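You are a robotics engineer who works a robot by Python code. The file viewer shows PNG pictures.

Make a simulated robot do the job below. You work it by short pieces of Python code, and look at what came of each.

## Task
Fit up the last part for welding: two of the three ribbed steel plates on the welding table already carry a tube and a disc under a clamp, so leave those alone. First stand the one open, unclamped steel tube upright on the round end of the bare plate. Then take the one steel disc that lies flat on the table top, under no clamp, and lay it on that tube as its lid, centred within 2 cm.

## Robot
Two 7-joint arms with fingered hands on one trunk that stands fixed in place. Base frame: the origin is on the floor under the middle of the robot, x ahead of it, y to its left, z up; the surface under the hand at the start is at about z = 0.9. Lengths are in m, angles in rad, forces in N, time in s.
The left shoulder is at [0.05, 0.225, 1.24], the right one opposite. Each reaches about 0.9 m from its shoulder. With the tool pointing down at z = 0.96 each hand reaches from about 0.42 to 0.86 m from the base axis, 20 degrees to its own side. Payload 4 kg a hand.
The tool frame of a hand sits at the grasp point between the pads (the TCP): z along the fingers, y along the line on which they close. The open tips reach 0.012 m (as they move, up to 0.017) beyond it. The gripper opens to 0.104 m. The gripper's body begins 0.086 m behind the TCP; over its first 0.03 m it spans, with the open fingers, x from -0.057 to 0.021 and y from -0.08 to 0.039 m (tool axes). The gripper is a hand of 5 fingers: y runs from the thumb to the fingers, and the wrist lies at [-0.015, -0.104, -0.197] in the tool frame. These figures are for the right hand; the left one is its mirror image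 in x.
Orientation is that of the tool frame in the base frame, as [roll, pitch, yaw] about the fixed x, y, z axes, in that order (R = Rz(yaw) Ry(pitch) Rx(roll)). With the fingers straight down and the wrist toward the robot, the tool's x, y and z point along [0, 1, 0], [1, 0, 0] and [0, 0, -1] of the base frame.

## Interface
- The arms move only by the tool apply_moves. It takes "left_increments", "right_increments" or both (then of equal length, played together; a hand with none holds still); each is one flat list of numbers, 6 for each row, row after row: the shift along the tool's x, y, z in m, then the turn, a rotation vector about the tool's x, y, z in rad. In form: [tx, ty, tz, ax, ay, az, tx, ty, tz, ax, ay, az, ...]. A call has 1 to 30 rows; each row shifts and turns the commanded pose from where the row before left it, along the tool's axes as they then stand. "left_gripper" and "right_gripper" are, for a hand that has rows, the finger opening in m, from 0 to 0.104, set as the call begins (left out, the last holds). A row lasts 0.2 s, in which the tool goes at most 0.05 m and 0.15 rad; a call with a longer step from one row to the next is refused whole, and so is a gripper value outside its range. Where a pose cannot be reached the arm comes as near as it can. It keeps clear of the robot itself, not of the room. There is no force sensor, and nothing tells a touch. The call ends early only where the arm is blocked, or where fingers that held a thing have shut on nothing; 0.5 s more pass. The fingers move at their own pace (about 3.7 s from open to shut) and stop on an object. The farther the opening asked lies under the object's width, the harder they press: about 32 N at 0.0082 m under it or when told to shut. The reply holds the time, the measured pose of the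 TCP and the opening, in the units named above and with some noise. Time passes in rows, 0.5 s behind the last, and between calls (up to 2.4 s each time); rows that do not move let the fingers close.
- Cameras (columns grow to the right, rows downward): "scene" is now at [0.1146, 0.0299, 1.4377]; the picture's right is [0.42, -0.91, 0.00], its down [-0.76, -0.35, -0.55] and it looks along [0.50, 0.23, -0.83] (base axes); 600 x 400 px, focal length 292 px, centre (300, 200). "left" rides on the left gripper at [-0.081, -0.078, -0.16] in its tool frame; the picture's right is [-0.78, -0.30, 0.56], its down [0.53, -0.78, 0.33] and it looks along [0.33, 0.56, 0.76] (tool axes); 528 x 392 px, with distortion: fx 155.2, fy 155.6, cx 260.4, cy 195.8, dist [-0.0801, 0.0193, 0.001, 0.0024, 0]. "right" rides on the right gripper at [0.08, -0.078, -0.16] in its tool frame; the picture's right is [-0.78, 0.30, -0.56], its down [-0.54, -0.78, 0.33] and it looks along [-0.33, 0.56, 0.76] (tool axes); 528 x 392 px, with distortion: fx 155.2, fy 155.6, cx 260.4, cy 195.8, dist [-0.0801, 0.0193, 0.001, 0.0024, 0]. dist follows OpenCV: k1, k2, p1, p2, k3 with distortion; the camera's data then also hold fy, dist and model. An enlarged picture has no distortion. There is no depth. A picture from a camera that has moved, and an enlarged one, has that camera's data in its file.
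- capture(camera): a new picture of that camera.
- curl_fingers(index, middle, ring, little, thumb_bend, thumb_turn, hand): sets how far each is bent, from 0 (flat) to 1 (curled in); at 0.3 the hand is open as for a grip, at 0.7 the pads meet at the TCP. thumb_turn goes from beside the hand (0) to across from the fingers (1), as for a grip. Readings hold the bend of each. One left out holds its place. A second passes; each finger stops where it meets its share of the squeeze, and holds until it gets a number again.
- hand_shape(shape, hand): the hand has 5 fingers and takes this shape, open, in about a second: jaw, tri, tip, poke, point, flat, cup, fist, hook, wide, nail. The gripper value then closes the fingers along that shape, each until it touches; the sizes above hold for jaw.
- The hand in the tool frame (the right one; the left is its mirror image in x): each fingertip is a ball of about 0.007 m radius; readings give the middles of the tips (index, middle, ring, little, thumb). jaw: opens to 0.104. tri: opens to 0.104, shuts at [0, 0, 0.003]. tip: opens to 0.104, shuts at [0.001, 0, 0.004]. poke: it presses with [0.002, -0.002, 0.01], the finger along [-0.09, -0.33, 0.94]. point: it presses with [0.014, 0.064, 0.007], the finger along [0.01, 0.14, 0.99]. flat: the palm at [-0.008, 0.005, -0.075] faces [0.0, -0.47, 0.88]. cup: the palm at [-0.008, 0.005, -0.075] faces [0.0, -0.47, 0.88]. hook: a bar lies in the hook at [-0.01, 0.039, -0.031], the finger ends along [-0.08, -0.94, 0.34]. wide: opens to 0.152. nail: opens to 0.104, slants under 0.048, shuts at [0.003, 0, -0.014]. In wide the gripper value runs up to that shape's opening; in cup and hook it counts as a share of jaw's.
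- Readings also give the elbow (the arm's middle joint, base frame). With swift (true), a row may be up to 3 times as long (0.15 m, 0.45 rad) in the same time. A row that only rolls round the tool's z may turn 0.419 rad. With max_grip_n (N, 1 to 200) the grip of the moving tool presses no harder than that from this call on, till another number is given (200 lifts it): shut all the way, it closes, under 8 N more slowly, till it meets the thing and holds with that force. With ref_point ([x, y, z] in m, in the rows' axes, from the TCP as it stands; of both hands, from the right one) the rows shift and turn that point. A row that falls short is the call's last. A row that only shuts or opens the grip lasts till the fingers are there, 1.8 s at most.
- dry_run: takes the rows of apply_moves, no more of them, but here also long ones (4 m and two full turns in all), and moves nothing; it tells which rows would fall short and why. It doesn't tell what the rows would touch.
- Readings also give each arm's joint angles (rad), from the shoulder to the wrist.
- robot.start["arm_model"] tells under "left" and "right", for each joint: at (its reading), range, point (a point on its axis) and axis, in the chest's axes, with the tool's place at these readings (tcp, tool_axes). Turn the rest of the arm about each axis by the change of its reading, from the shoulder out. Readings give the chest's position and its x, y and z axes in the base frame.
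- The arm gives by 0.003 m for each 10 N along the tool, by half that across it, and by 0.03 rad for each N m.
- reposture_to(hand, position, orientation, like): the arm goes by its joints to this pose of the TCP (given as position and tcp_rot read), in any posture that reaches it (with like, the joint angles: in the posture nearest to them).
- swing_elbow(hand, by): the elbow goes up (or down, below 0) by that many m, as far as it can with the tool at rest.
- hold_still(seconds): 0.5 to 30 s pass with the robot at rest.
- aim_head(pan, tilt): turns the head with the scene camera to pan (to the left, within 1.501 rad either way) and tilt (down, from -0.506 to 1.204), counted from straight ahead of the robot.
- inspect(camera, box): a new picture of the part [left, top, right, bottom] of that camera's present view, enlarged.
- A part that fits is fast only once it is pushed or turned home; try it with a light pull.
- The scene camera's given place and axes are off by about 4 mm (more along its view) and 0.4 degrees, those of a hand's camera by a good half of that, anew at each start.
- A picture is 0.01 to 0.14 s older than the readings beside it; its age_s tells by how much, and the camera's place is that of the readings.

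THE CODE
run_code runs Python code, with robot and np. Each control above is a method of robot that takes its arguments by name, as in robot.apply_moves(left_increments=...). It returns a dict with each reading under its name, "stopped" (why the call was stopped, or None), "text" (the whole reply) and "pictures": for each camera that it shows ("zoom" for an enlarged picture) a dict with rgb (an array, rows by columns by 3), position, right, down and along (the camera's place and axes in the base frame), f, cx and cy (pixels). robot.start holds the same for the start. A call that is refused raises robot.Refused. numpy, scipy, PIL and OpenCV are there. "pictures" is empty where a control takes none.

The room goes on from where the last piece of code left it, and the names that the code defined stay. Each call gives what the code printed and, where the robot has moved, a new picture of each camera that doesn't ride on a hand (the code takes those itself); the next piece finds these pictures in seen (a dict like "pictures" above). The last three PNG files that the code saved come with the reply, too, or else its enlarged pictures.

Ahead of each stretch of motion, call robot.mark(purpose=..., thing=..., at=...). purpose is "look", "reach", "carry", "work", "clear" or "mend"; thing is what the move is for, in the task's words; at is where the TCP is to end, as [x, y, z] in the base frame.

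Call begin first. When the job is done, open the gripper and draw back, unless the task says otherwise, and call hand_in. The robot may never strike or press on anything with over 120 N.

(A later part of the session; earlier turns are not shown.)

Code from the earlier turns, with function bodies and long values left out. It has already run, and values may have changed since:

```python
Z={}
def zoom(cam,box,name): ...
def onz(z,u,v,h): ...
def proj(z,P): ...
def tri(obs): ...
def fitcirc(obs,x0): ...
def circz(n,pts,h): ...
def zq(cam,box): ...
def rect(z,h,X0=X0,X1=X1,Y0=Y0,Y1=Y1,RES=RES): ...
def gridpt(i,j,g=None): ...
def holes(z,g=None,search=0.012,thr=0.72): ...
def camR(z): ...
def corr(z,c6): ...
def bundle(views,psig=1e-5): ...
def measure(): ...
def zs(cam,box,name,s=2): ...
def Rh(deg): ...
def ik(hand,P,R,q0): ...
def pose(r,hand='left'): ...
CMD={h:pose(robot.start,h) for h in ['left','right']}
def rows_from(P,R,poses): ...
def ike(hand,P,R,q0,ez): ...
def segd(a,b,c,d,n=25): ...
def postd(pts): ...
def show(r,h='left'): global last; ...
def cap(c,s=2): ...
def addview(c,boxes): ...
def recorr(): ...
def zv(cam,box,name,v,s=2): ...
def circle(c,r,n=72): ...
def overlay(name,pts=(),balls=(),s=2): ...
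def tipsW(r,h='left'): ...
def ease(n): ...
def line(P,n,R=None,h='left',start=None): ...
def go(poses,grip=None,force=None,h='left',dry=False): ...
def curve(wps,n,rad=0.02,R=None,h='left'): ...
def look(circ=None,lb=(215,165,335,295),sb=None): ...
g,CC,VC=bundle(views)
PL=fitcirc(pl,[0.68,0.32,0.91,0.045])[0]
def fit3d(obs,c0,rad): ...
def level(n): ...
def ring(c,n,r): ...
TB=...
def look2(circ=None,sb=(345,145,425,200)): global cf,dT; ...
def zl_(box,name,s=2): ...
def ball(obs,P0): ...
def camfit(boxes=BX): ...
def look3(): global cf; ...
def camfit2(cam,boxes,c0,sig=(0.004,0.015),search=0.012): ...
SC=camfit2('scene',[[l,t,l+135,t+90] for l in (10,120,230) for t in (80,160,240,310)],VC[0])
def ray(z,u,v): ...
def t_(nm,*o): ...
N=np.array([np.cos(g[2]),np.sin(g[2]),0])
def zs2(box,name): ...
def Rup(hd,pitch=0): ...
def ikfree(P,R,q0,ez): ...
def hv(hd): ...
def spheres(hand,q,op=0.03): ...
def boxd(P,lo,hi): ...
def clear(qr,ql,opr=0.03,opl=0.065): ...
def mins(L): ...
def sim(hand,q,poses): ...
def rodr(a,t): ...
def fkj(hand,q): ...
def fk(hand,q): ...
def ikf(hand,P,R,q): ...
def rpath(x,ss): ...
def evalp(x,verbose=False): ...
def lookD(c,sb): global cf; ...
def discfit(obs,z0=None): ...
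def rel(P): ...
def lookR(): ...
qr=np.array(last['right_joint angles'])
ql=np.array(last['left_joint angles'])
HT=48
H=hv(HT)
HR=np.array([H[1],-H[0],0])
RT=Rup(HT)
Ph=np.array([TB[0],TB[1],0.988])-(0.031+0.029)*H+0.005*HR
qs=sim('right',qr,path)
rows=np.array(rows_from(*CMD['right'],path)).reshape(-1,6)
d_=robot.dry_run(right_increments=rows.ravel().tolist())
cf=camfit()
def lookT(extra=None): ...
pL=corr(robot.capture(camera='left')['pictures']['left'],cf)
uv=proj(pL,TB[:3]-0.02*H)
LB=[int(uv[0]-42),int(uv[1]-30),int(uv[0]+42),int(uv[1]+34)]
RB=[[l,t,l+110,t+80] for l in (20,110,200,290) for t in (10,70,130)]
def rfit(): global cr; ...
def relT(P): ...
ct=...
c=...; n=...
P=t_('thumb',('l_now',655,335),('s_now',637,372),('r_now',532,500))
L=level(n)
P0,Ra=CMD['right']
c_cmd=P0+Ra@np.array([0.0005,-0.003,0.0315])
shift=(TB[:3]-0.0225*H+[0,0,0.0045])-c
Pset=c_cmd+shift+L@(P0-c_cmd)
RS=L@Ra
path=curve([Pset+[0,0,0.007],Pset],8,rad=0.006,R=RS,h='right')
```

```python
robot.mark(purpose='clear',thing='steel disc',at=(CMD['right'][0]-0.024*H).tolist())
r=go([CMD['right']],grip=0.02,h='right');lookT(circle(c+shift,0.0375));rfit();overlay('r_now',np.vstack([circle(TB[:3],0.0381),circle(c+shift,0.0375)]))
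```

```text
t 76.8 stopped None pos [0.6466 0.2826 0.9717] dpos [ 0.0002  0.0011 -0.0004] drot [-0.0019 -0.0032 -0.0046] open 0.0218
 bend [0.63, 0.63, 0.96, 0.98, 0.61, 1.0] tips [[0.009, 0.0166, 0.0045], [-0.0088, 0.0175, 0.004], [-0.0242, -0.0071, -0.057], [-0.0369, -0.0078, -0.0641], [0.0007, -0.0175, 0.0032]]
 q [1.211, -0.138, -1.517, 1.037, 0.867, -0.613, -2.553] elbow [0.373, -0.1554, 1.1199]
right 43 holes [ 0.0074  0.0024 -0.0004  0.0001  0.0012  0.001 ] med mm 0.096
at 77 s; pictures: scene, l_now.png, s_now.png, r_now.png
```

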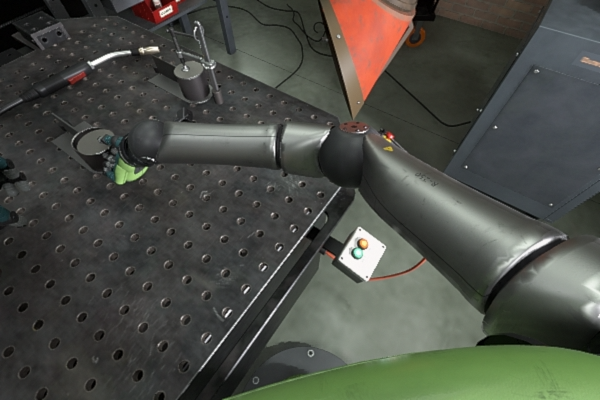

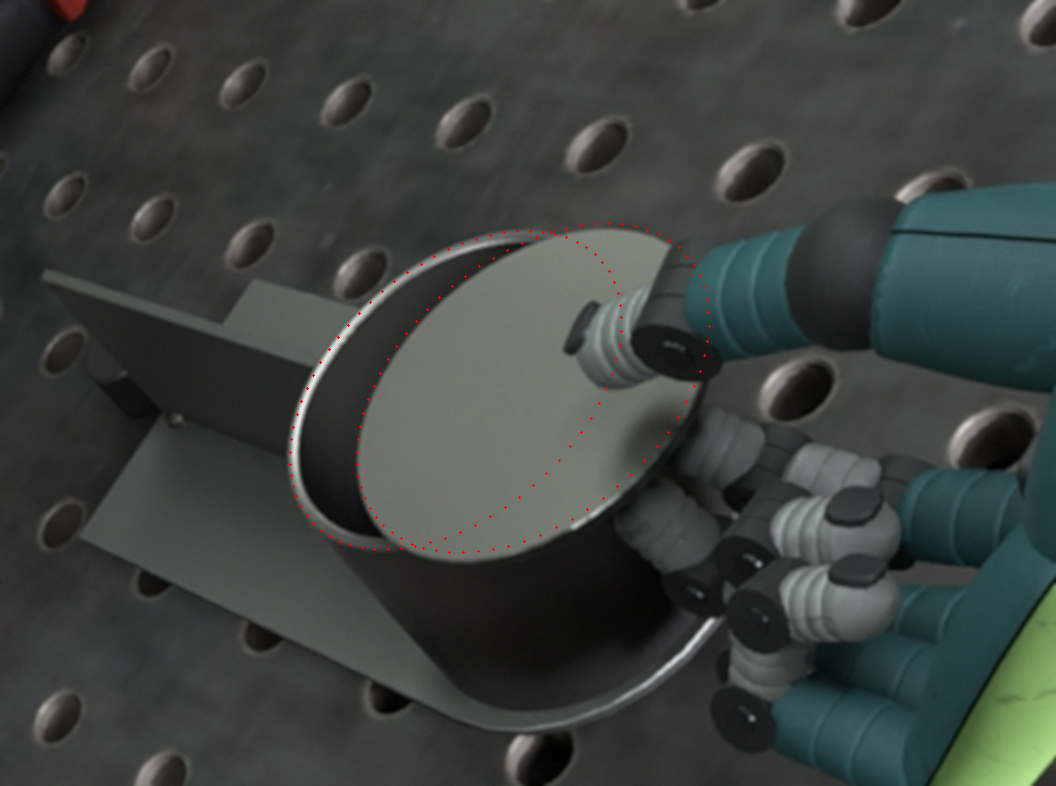

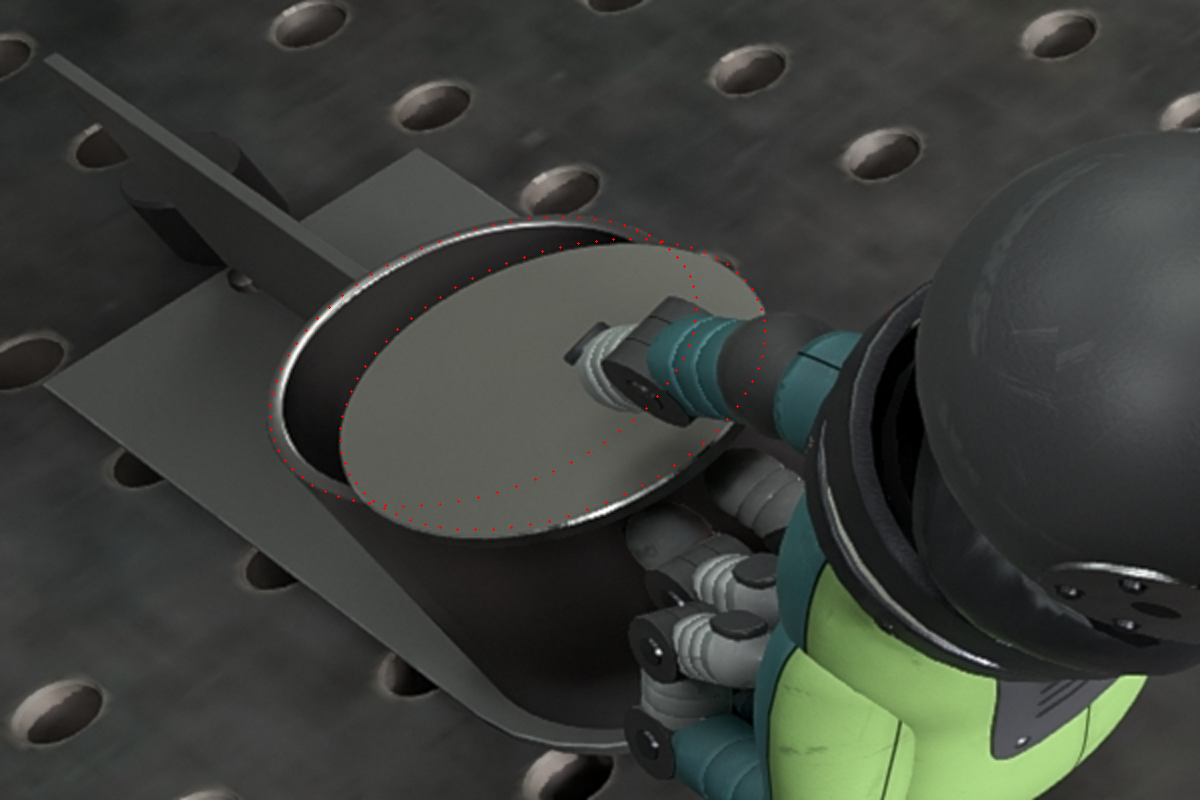

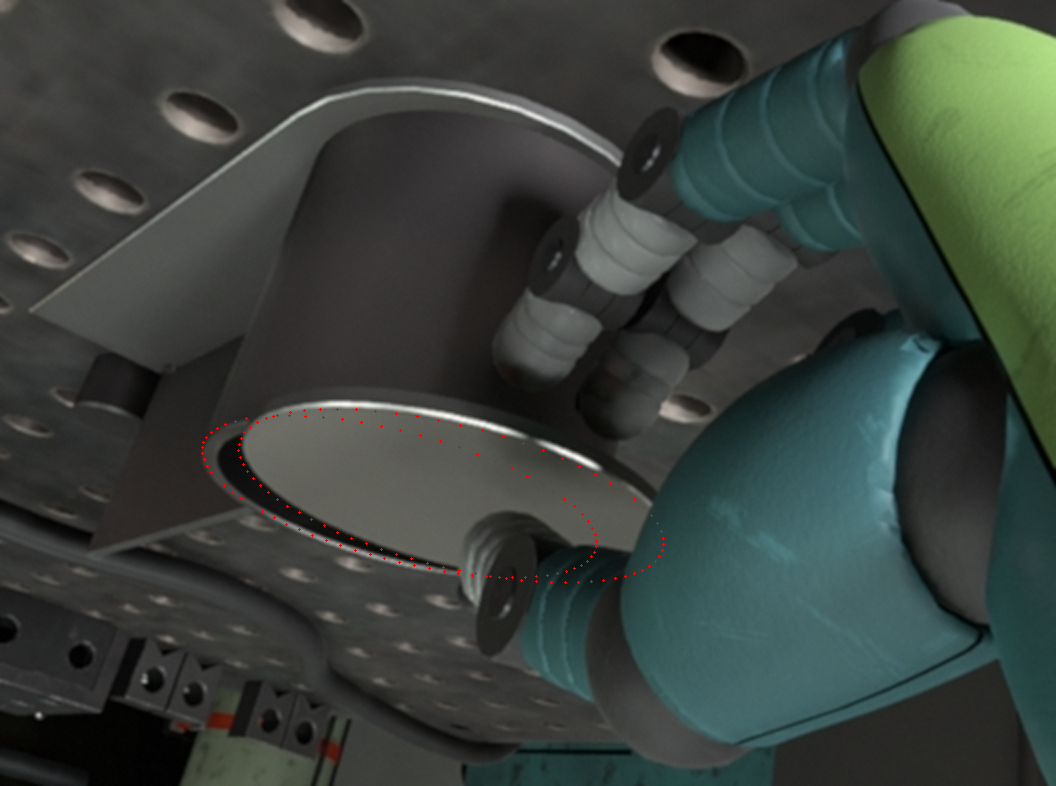

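```python
c,n=fit3d([(Z['l_now'],[(358,460),(385,365),(450,288),(540,239),(610,228),(665,240),(385,530),(440,560),(500,557),(570,525),(650,465)],0,None),
 (Z['s_now'],[(342,435),(370,365),(450,296),(540,257),(640,243),(720,263),(762,310),(370,503),(440,535),(520,535),(600,508),(700,450)],0,None),
 (Z['r_now'],[(243,445),(272,413),(340,406),(420,415),(500,435),(600,472),(272,492),(340,530),(430,560)],0,None)],c+shift,0.0375)
print('disc',relT(c))
Pi=t_('index',('l_now',705,445),('r_now',535,348));Pm_=t_('middle',('l_now',655,515),('s_now',662,538),('r_now',620,398));print(relT(Pi),relT(Pm_))
twr=tipsW(last,'right');print(relT(twr[0]),relT(twr[1]))
P0,Ra=CMD['right'];mid_t=np.array([0,0.017,0.004])
off=(Pi+Pm_)/2-(P0+Ra@mid_t);print('off',off)
dirn=TB[:3]-c;dirn[2]=0;dist=np.linalg.norm(dirn);dirn/=dist;print(dist,dirn@HR)
tipgoal=np.array([c[0],c[1],TB[2]+0.0025])-0.051*dirn
Pq=tipgoal-off-RT@mid_t;print(Pq-P0,(Pq-P0)@H)
if np.linalg.norm(off)<0.012:
    robot.mark(purpose='reach',thing='steel disc',at=Pq.tolist())
    r=go(curve([(Pq[0]-0.001*H[0],Pq[1]-0.001*H[1],P0[2]),Pq],8,rad=0.007,R=RT,h='right'),h='right')
    lookT(circle(c,0.0375));rfit();overlay('r_now',np.vstack([circle(TB[:3],0.0381),circle(c,0.0375)]))
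```

```text
centre [0.6618 0.3041 0.979 ] normal [-0.0085  0.0061  0.9999] tilt 0.6 err 0.001
disc [-0.0005 -0.0224  0.0038]
index [0.6462 0.2772 0.9599] [0.001 0.001]
middle [0.6336 0.29   0.9619] [0.0011 0.0012 0.0004]
[ 0.0059 -0.0528 -0.0154] [-0.0121 -0.0517 -0.0134]
[ 0.0095 -0.0443 -0.0212] [-0.0083 -0.0449 -0.02  ]
off [-0.0074 -0.002   0.0057]
0.022359643147917885 0.023406535699863458
[-0.0149 -0.0155  0.0169] -0.02145658225380183
t 78.9 stopped None pos [0.6307 0.267  0.9902] dpos [-0.0008  0.001   0.0011] drot [ 0.0018 -0.003   0.002 ] open 0.0217
 bend [0.63, 0.63, 0.95, 0.96, 0.61, 1.0] tips [[0.009, 0.0166, 0.0045], [-0.0088, 0.0175, 0.004], [-0.0249, -0.0077, -0.0555], [-0.0362, -0.0081, -0.0627], [0.0007, -0.0175, 0.0032]]
 q [1.222, -0.072, -1.532, 1.21, 0.67, -0.707, -2.424] elbow [0.3761, -0.1806, 1.1211]
right 53 holes [ 0.0061  0.0042 -0.0001 -0.0012  0.0014  0.0003] med mm 0.096
at 79 s; pictures: scene, l_now.png, s_now.png, r_now.png
```

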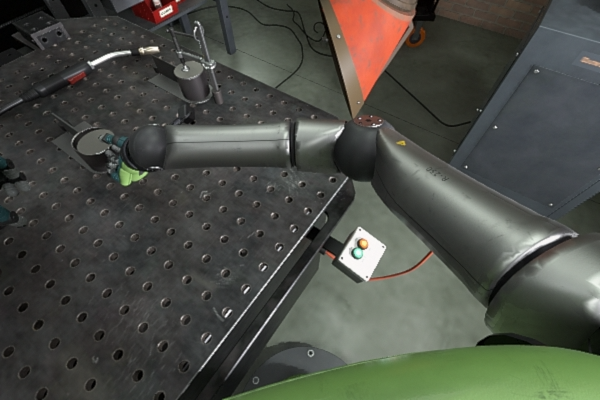

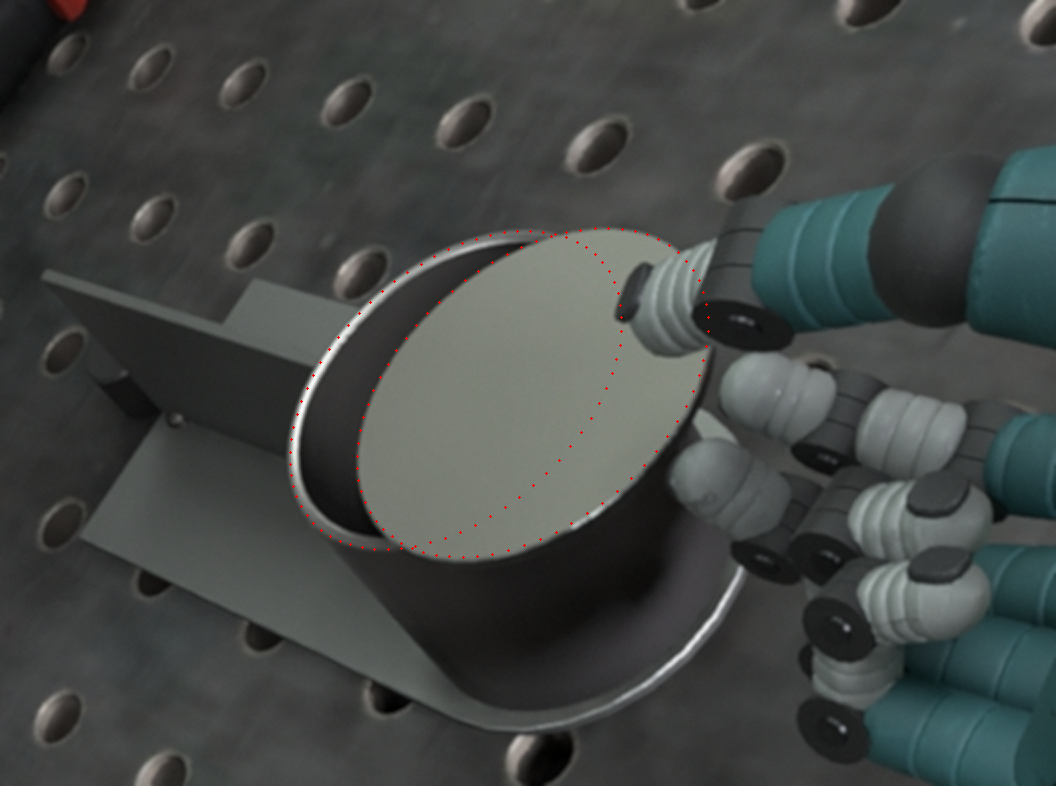

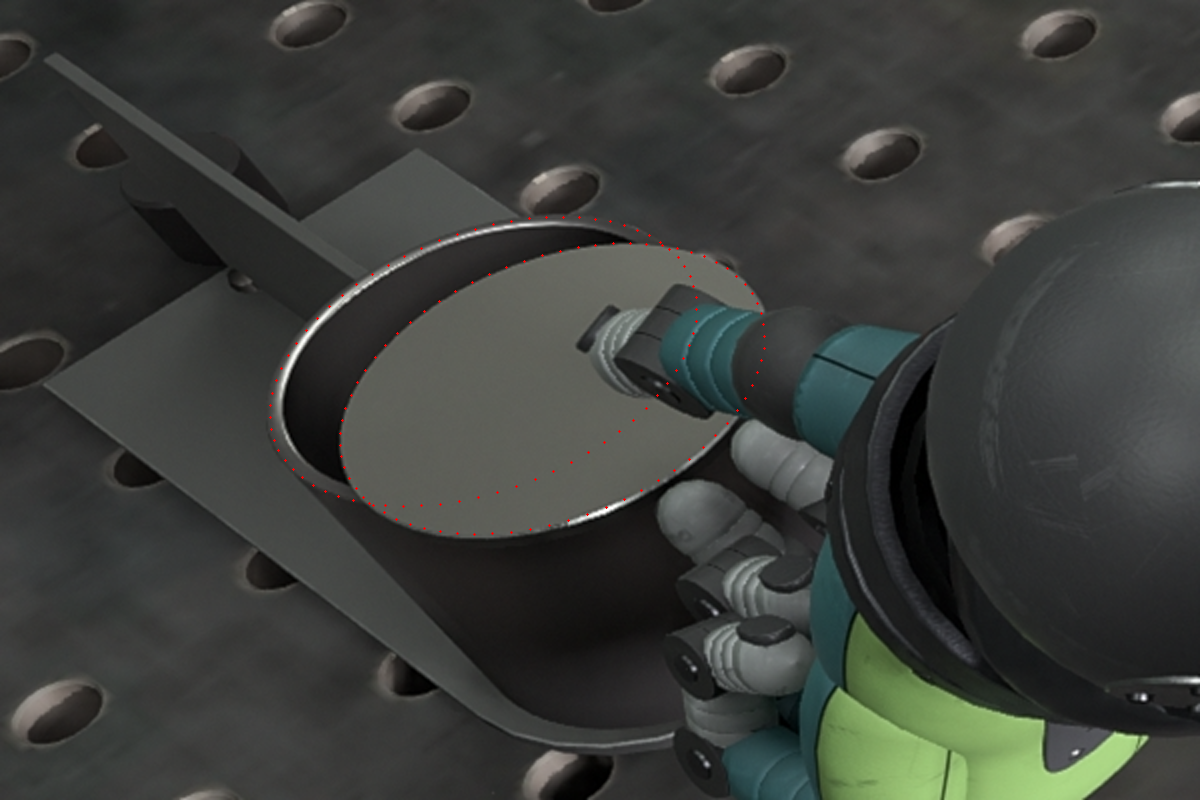

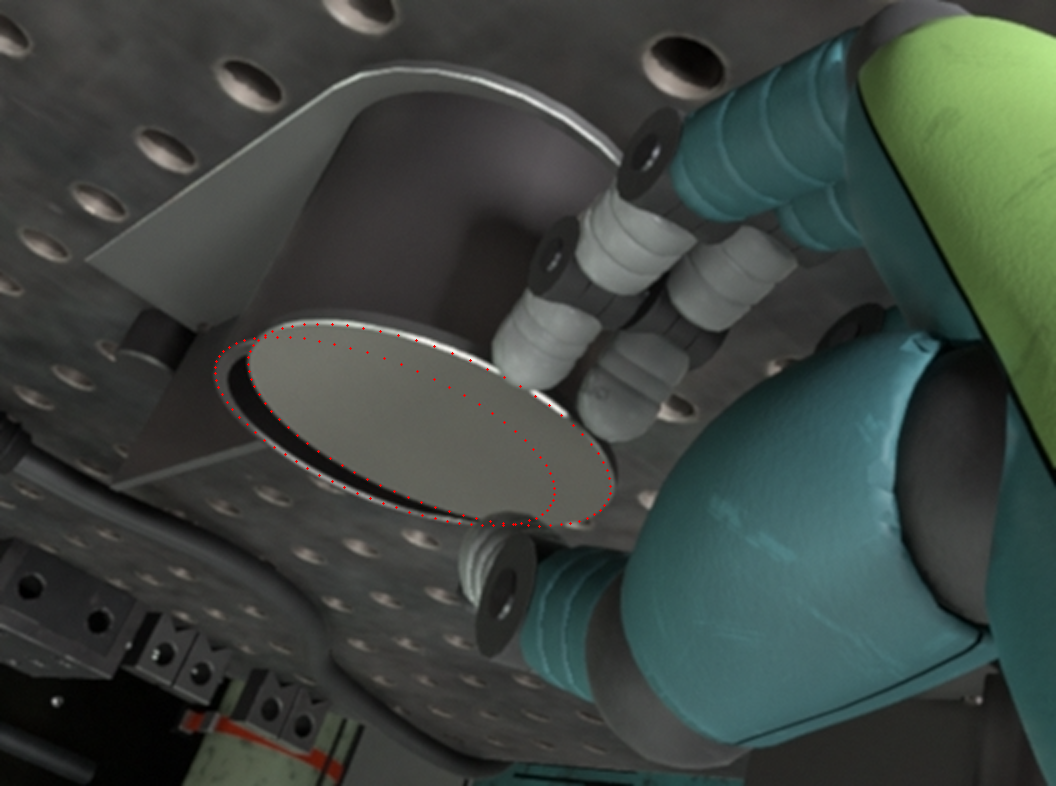

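```python
Pi=t_('index',('l_now',759,392),('s_now',765,453),('r_now',535,348));Pm_=t_('middle',('l_now',710,477),('s_now',695,515),('r_now',620,399));print(relT(Pi),relT(Pm_))
m=relT((Pi+Pm_)/2);P0=CMD['right'][0]
adj=HR*(-0.0003-m[0])+np.array([0,0,0.0035-m[2]])
Pe=P0+adj+H*(-0.047-m[1]);print(adj,-0.047-m[1])
robot.mark(purpose='work',thing='steel disc',at=Pe.tolist())
r=go(curve([P0+adj+0.004*H,Pe],9,rad=0.003,h='right'),h='right')
lookT();rfit();overlay('r_now',circle(TB[:3],0.0381))
```

```text
index [0.6335 0.2633 0.9783] [0.0006 0.001  0.0005]
middle [0.6205 0.2751 0.978 ] [0.0001 0.0008 0.0007]
[ 0.0057 -0.0716  0.003 ] [-0.0118 -0.0715  0.0027]
[ 0.002  -0.0018  0.0006] 0.024566163040736708
t 80.9 stopped None pos [0.647  0.2849 0.9901] dpos [-0.003   0.0025  0.0004] drot [ 0.0018 -0.005   0.003 ] open 0.0217
 bend [0.63, 0.63, 0.95, 0.96, 0.61, 1.0] tips [[0.0091, 0.0166, 0.0045], [-0.0088, 0.0175, 0.004], [-0.0249, -0.0077, -0.0555], [-0.0362, -0.0081, -0.0627], [0.0007, -0.0175, 0.0032]]
 q [1.239, -0.145, -1.536, 1.068, 0.74, -0.656, -2.494] elbow [0.3734, -0.155, 1.1299]
right 45 holes [ 0.0067  0.0031 -0.0018 -0.0004 -0.0006 -0.0004] med mm 0.107
at 81 s; pictures: scene, l_now.png, s_now.png, r_now.png
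```

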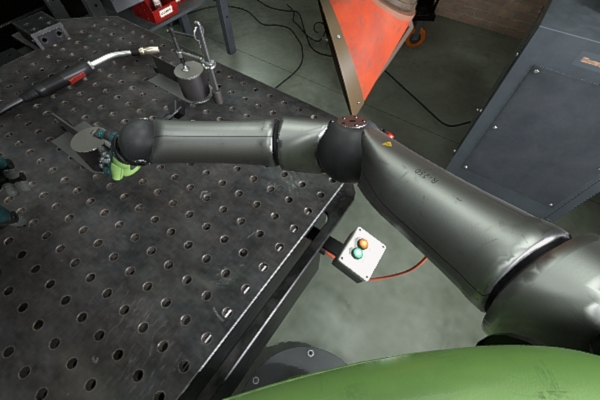

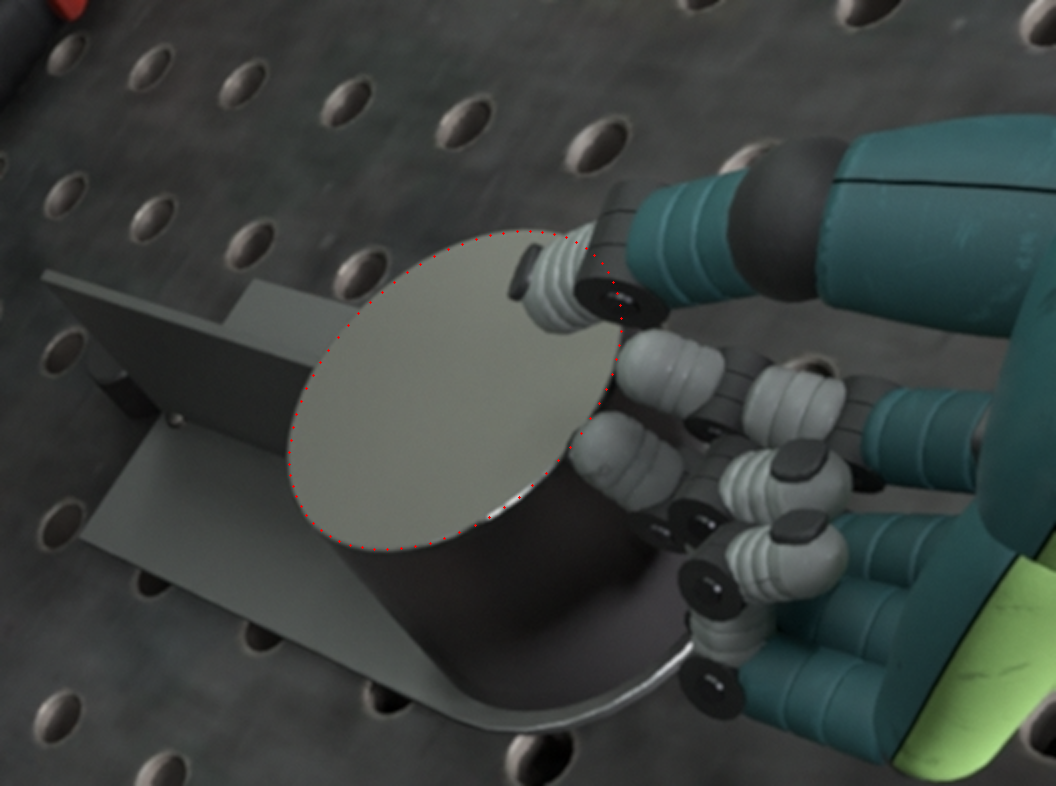

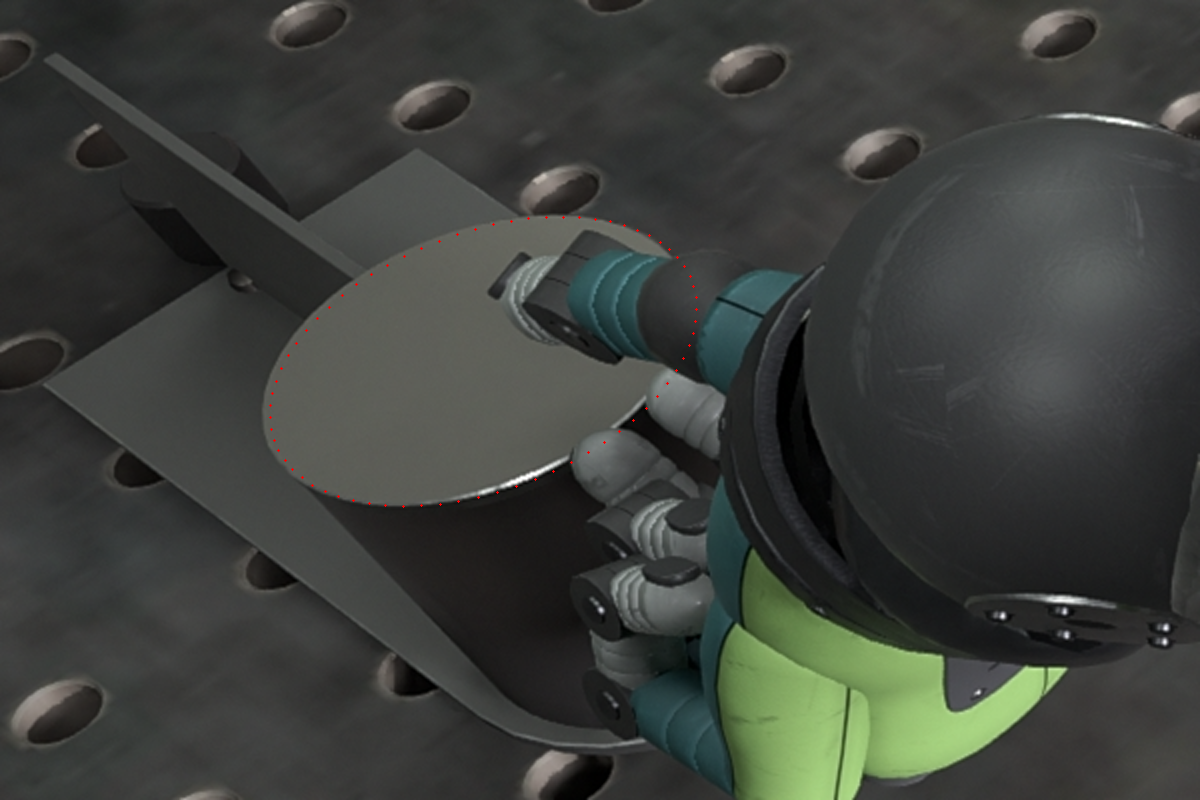

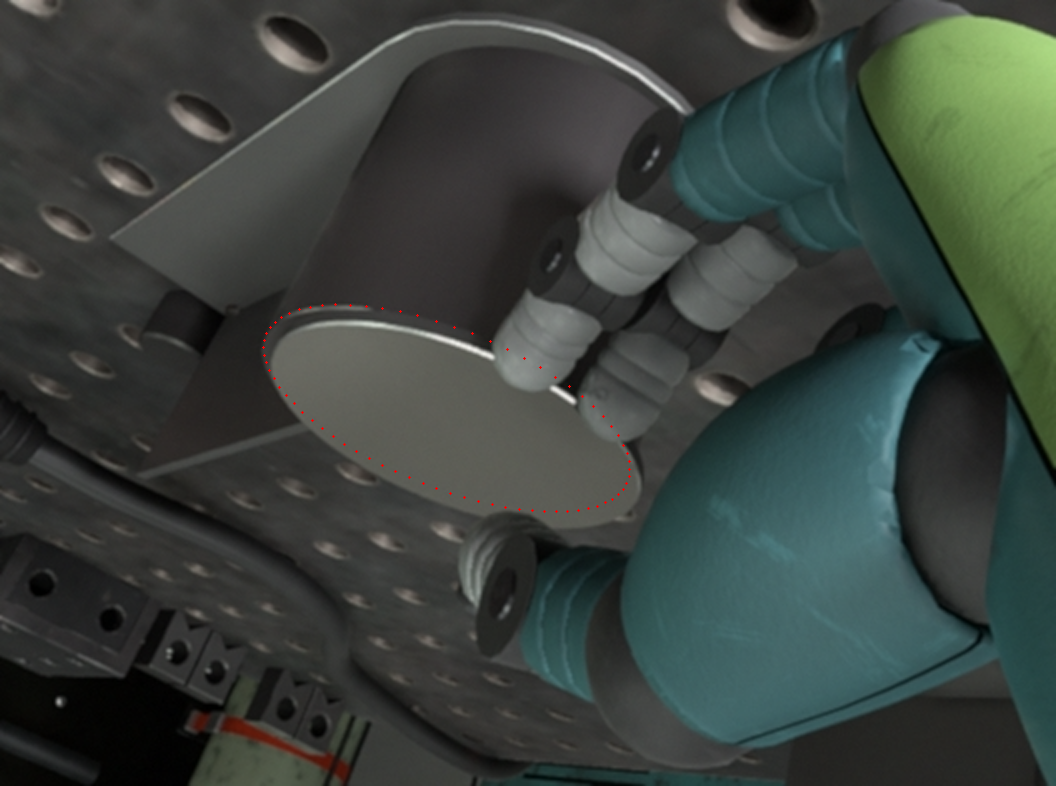

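```python
qr=np.array(last['right_joint angles']);ql=np.array(last['left_joint angles'])
P0=CMD['right'][0];Pw=P0-0.15*H+0.04*HR+[0,0,0.07]
path=curve([P0-0.04*H+[0,0,0.005],Pw],10,rad=0.02,h='right')
qs=sim('right',qr,path);print(qs[-1],mins([clear(q_,ql,0.09,0.05) for q_ in qs]))
go(path,h='right',dry=True)
robot.mark(purpose='clear',thing='steel disc',at=Pw.tolist())
r=go(path,grip=0.09,h='right')
c,n=fit3d([(Z['l_now'],[(287,460),(310,372),(375,292),(450,245),(525,229),(315,527),(385,550),(450,535),(520,494)],0,None),
 (Z['s_now'],[(264,405),(295,328),(370,267),(460,229),(555,215),(640,232),(295,474),(400,504),(480,492),(555,460)],0,None),
 (Z['r_now'],[(272,365),(300,330),(370,326),(450,343),(305,420),(380,472),(460,506),(610,520),(640,485)],0,None)],TB[:3]+[0,0,0.004],0.0375)
print('disc vs tube',relT(c),'tube vs round end',TB[:2]-PL[:2])
lookT(np.vstack([circle(c,0.0375),circle([TB[0],TB[1],PL[2]],0.0381)]))
cap('left');overlay('l_now',np.vstack([circle(c,0.0375),circle([TB[0],TB[1],PL[2]],0.0381)]));overlay('s_now')
```

```text
[ 1.291   0.3221 -1.4735  1.7885  0.6957 -0.9061 -2.3326] {'arms': 0.117, 'hood': 0.127, 'table': -0.003, 'low': 0.233, 'trunk': 0.142, 'postL': 0.088}
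every row is in reach
right fingertips at the last pose, as now bent (base frame): [[0.588, 0.143, 1.044], [0.574, 0.155, 1.043], [0.522, 0.121, 1.067], [0.509, 0.125, 1.068], [0.58, 0.148, 1.078]]
t 83.4 stopped None pos [0.5798 0.1445 1.0588] dpos [ 0.0004  0.0003 -0.0009] drot [ 0.0018 -0.002   0.004 ] open 0.0887
 bend [0.35, 0.36, 0.95, 0.96, 0.36, 0.98] tips [[0.0092, 0.0525, 0.0043], [-0.0099, 0.0522, 0.0043], [-0.0249, -0.0077, -0.0555], [-0.0362, -0.0081, -0.0627], [-0.0001, -0.0532, 0.0024]]
 q [1.302, 0.325, -1.487, 1.784, 0.702, -0.888, -2.327] elbow [0.3758, -0.3157, 1.1532]
centre [0.6746 0.3203 0.9782] normal [-0.0053  0.0096  0.9999] tilt 0.6 err 0.0011
disc vs tube [-0.0018 -0.0017  0.0029] tube vs round end [-0.0024 -0.0008]
at 83 s; pictures: scene, left.png, l_now.png, s_now.png
```

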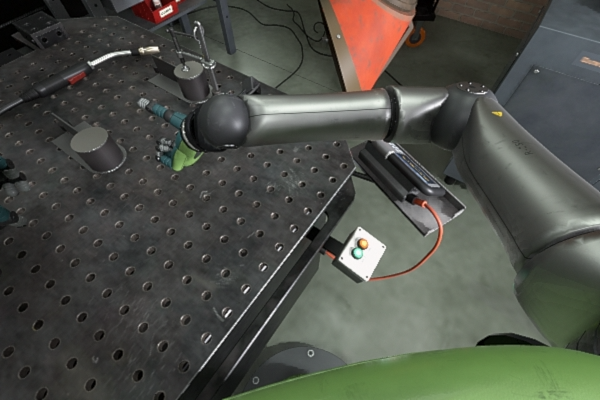

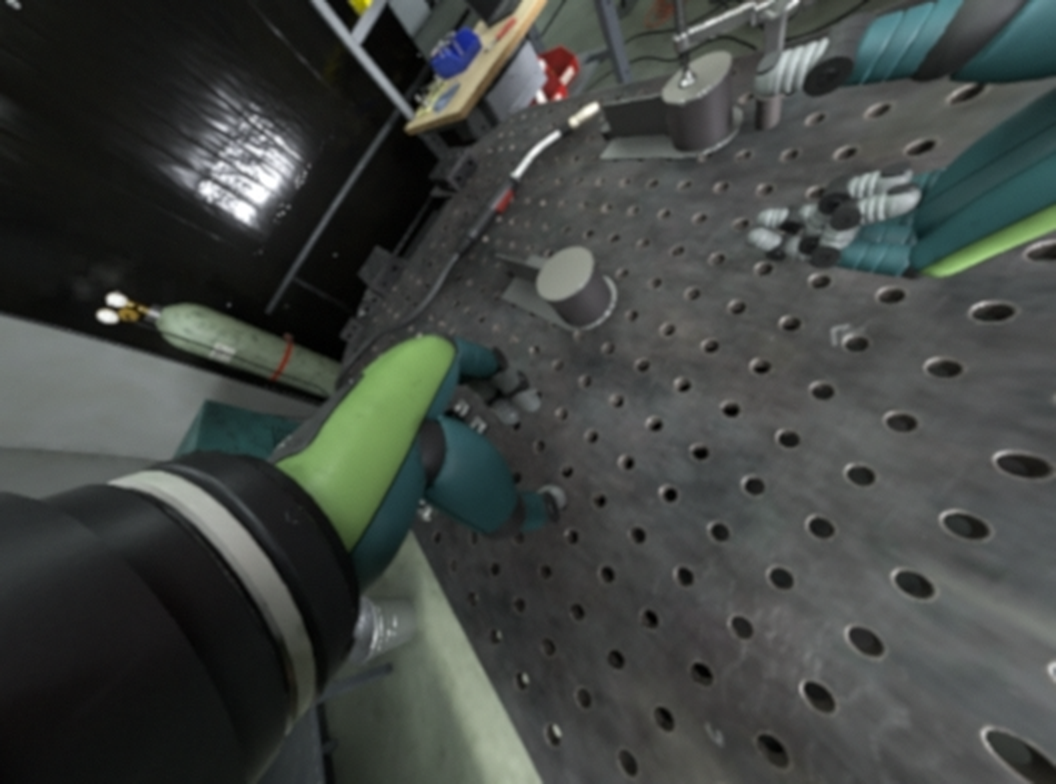

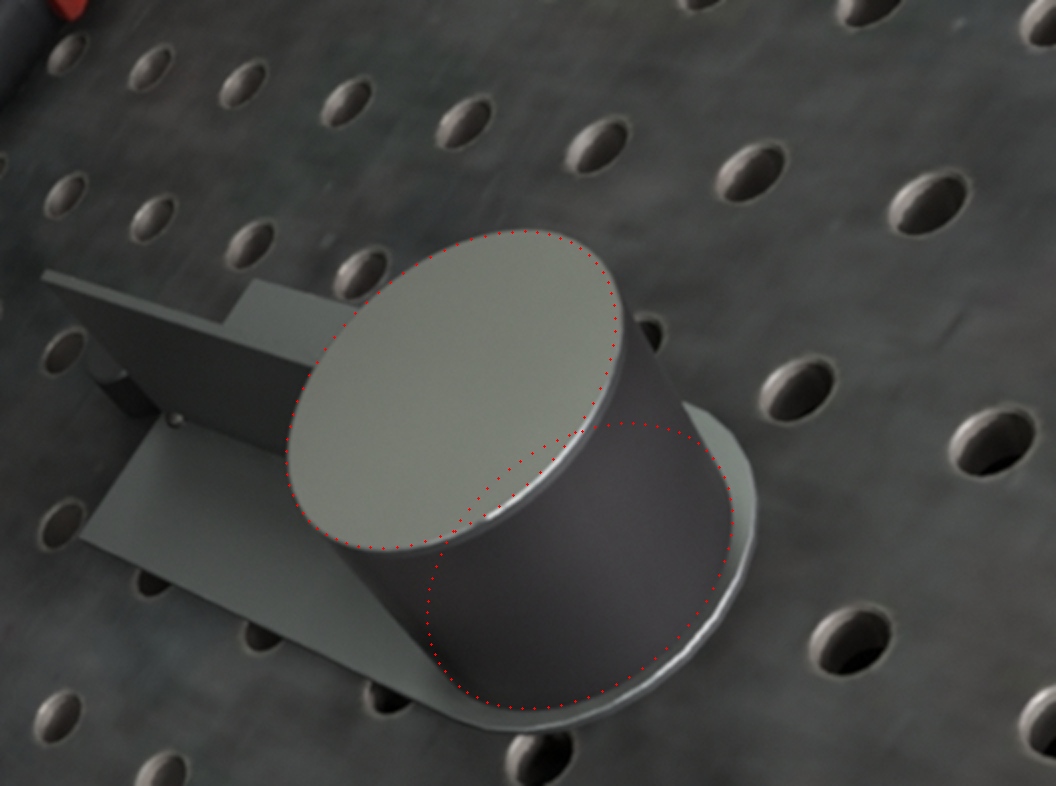

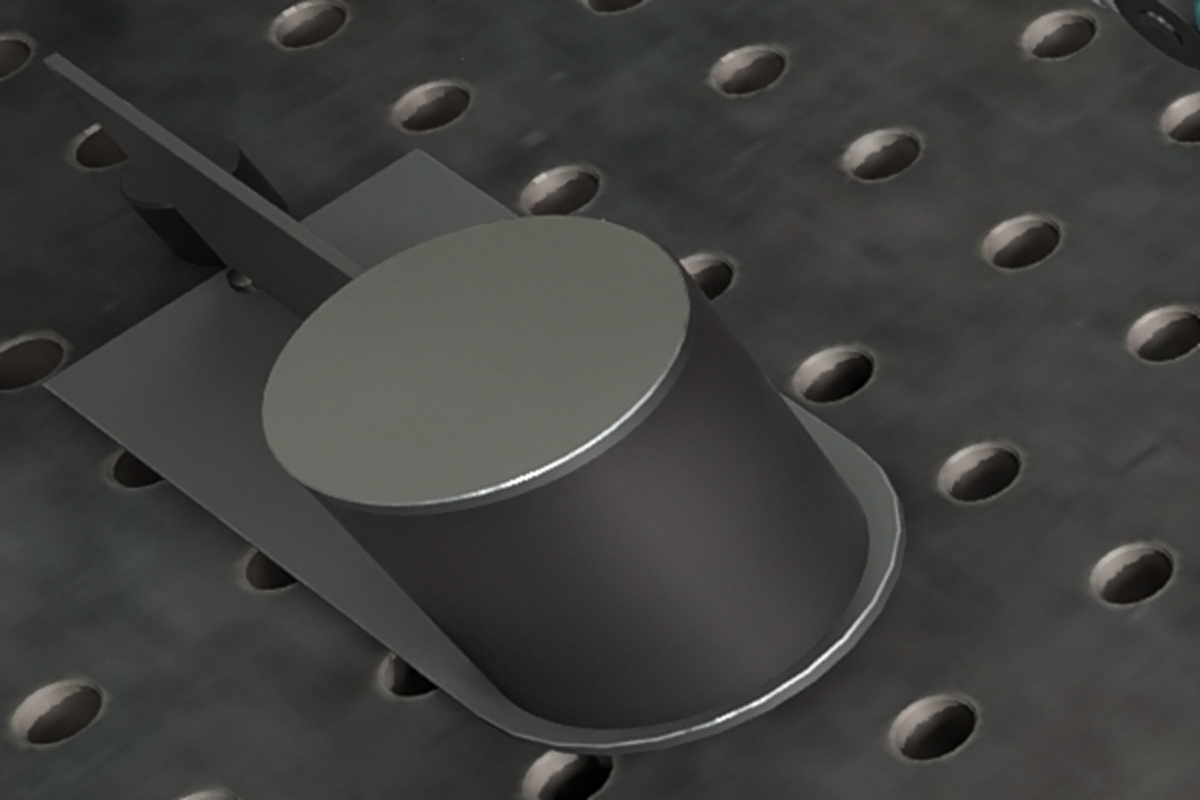

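Request:
hand_in()

```text
Handed in.
```

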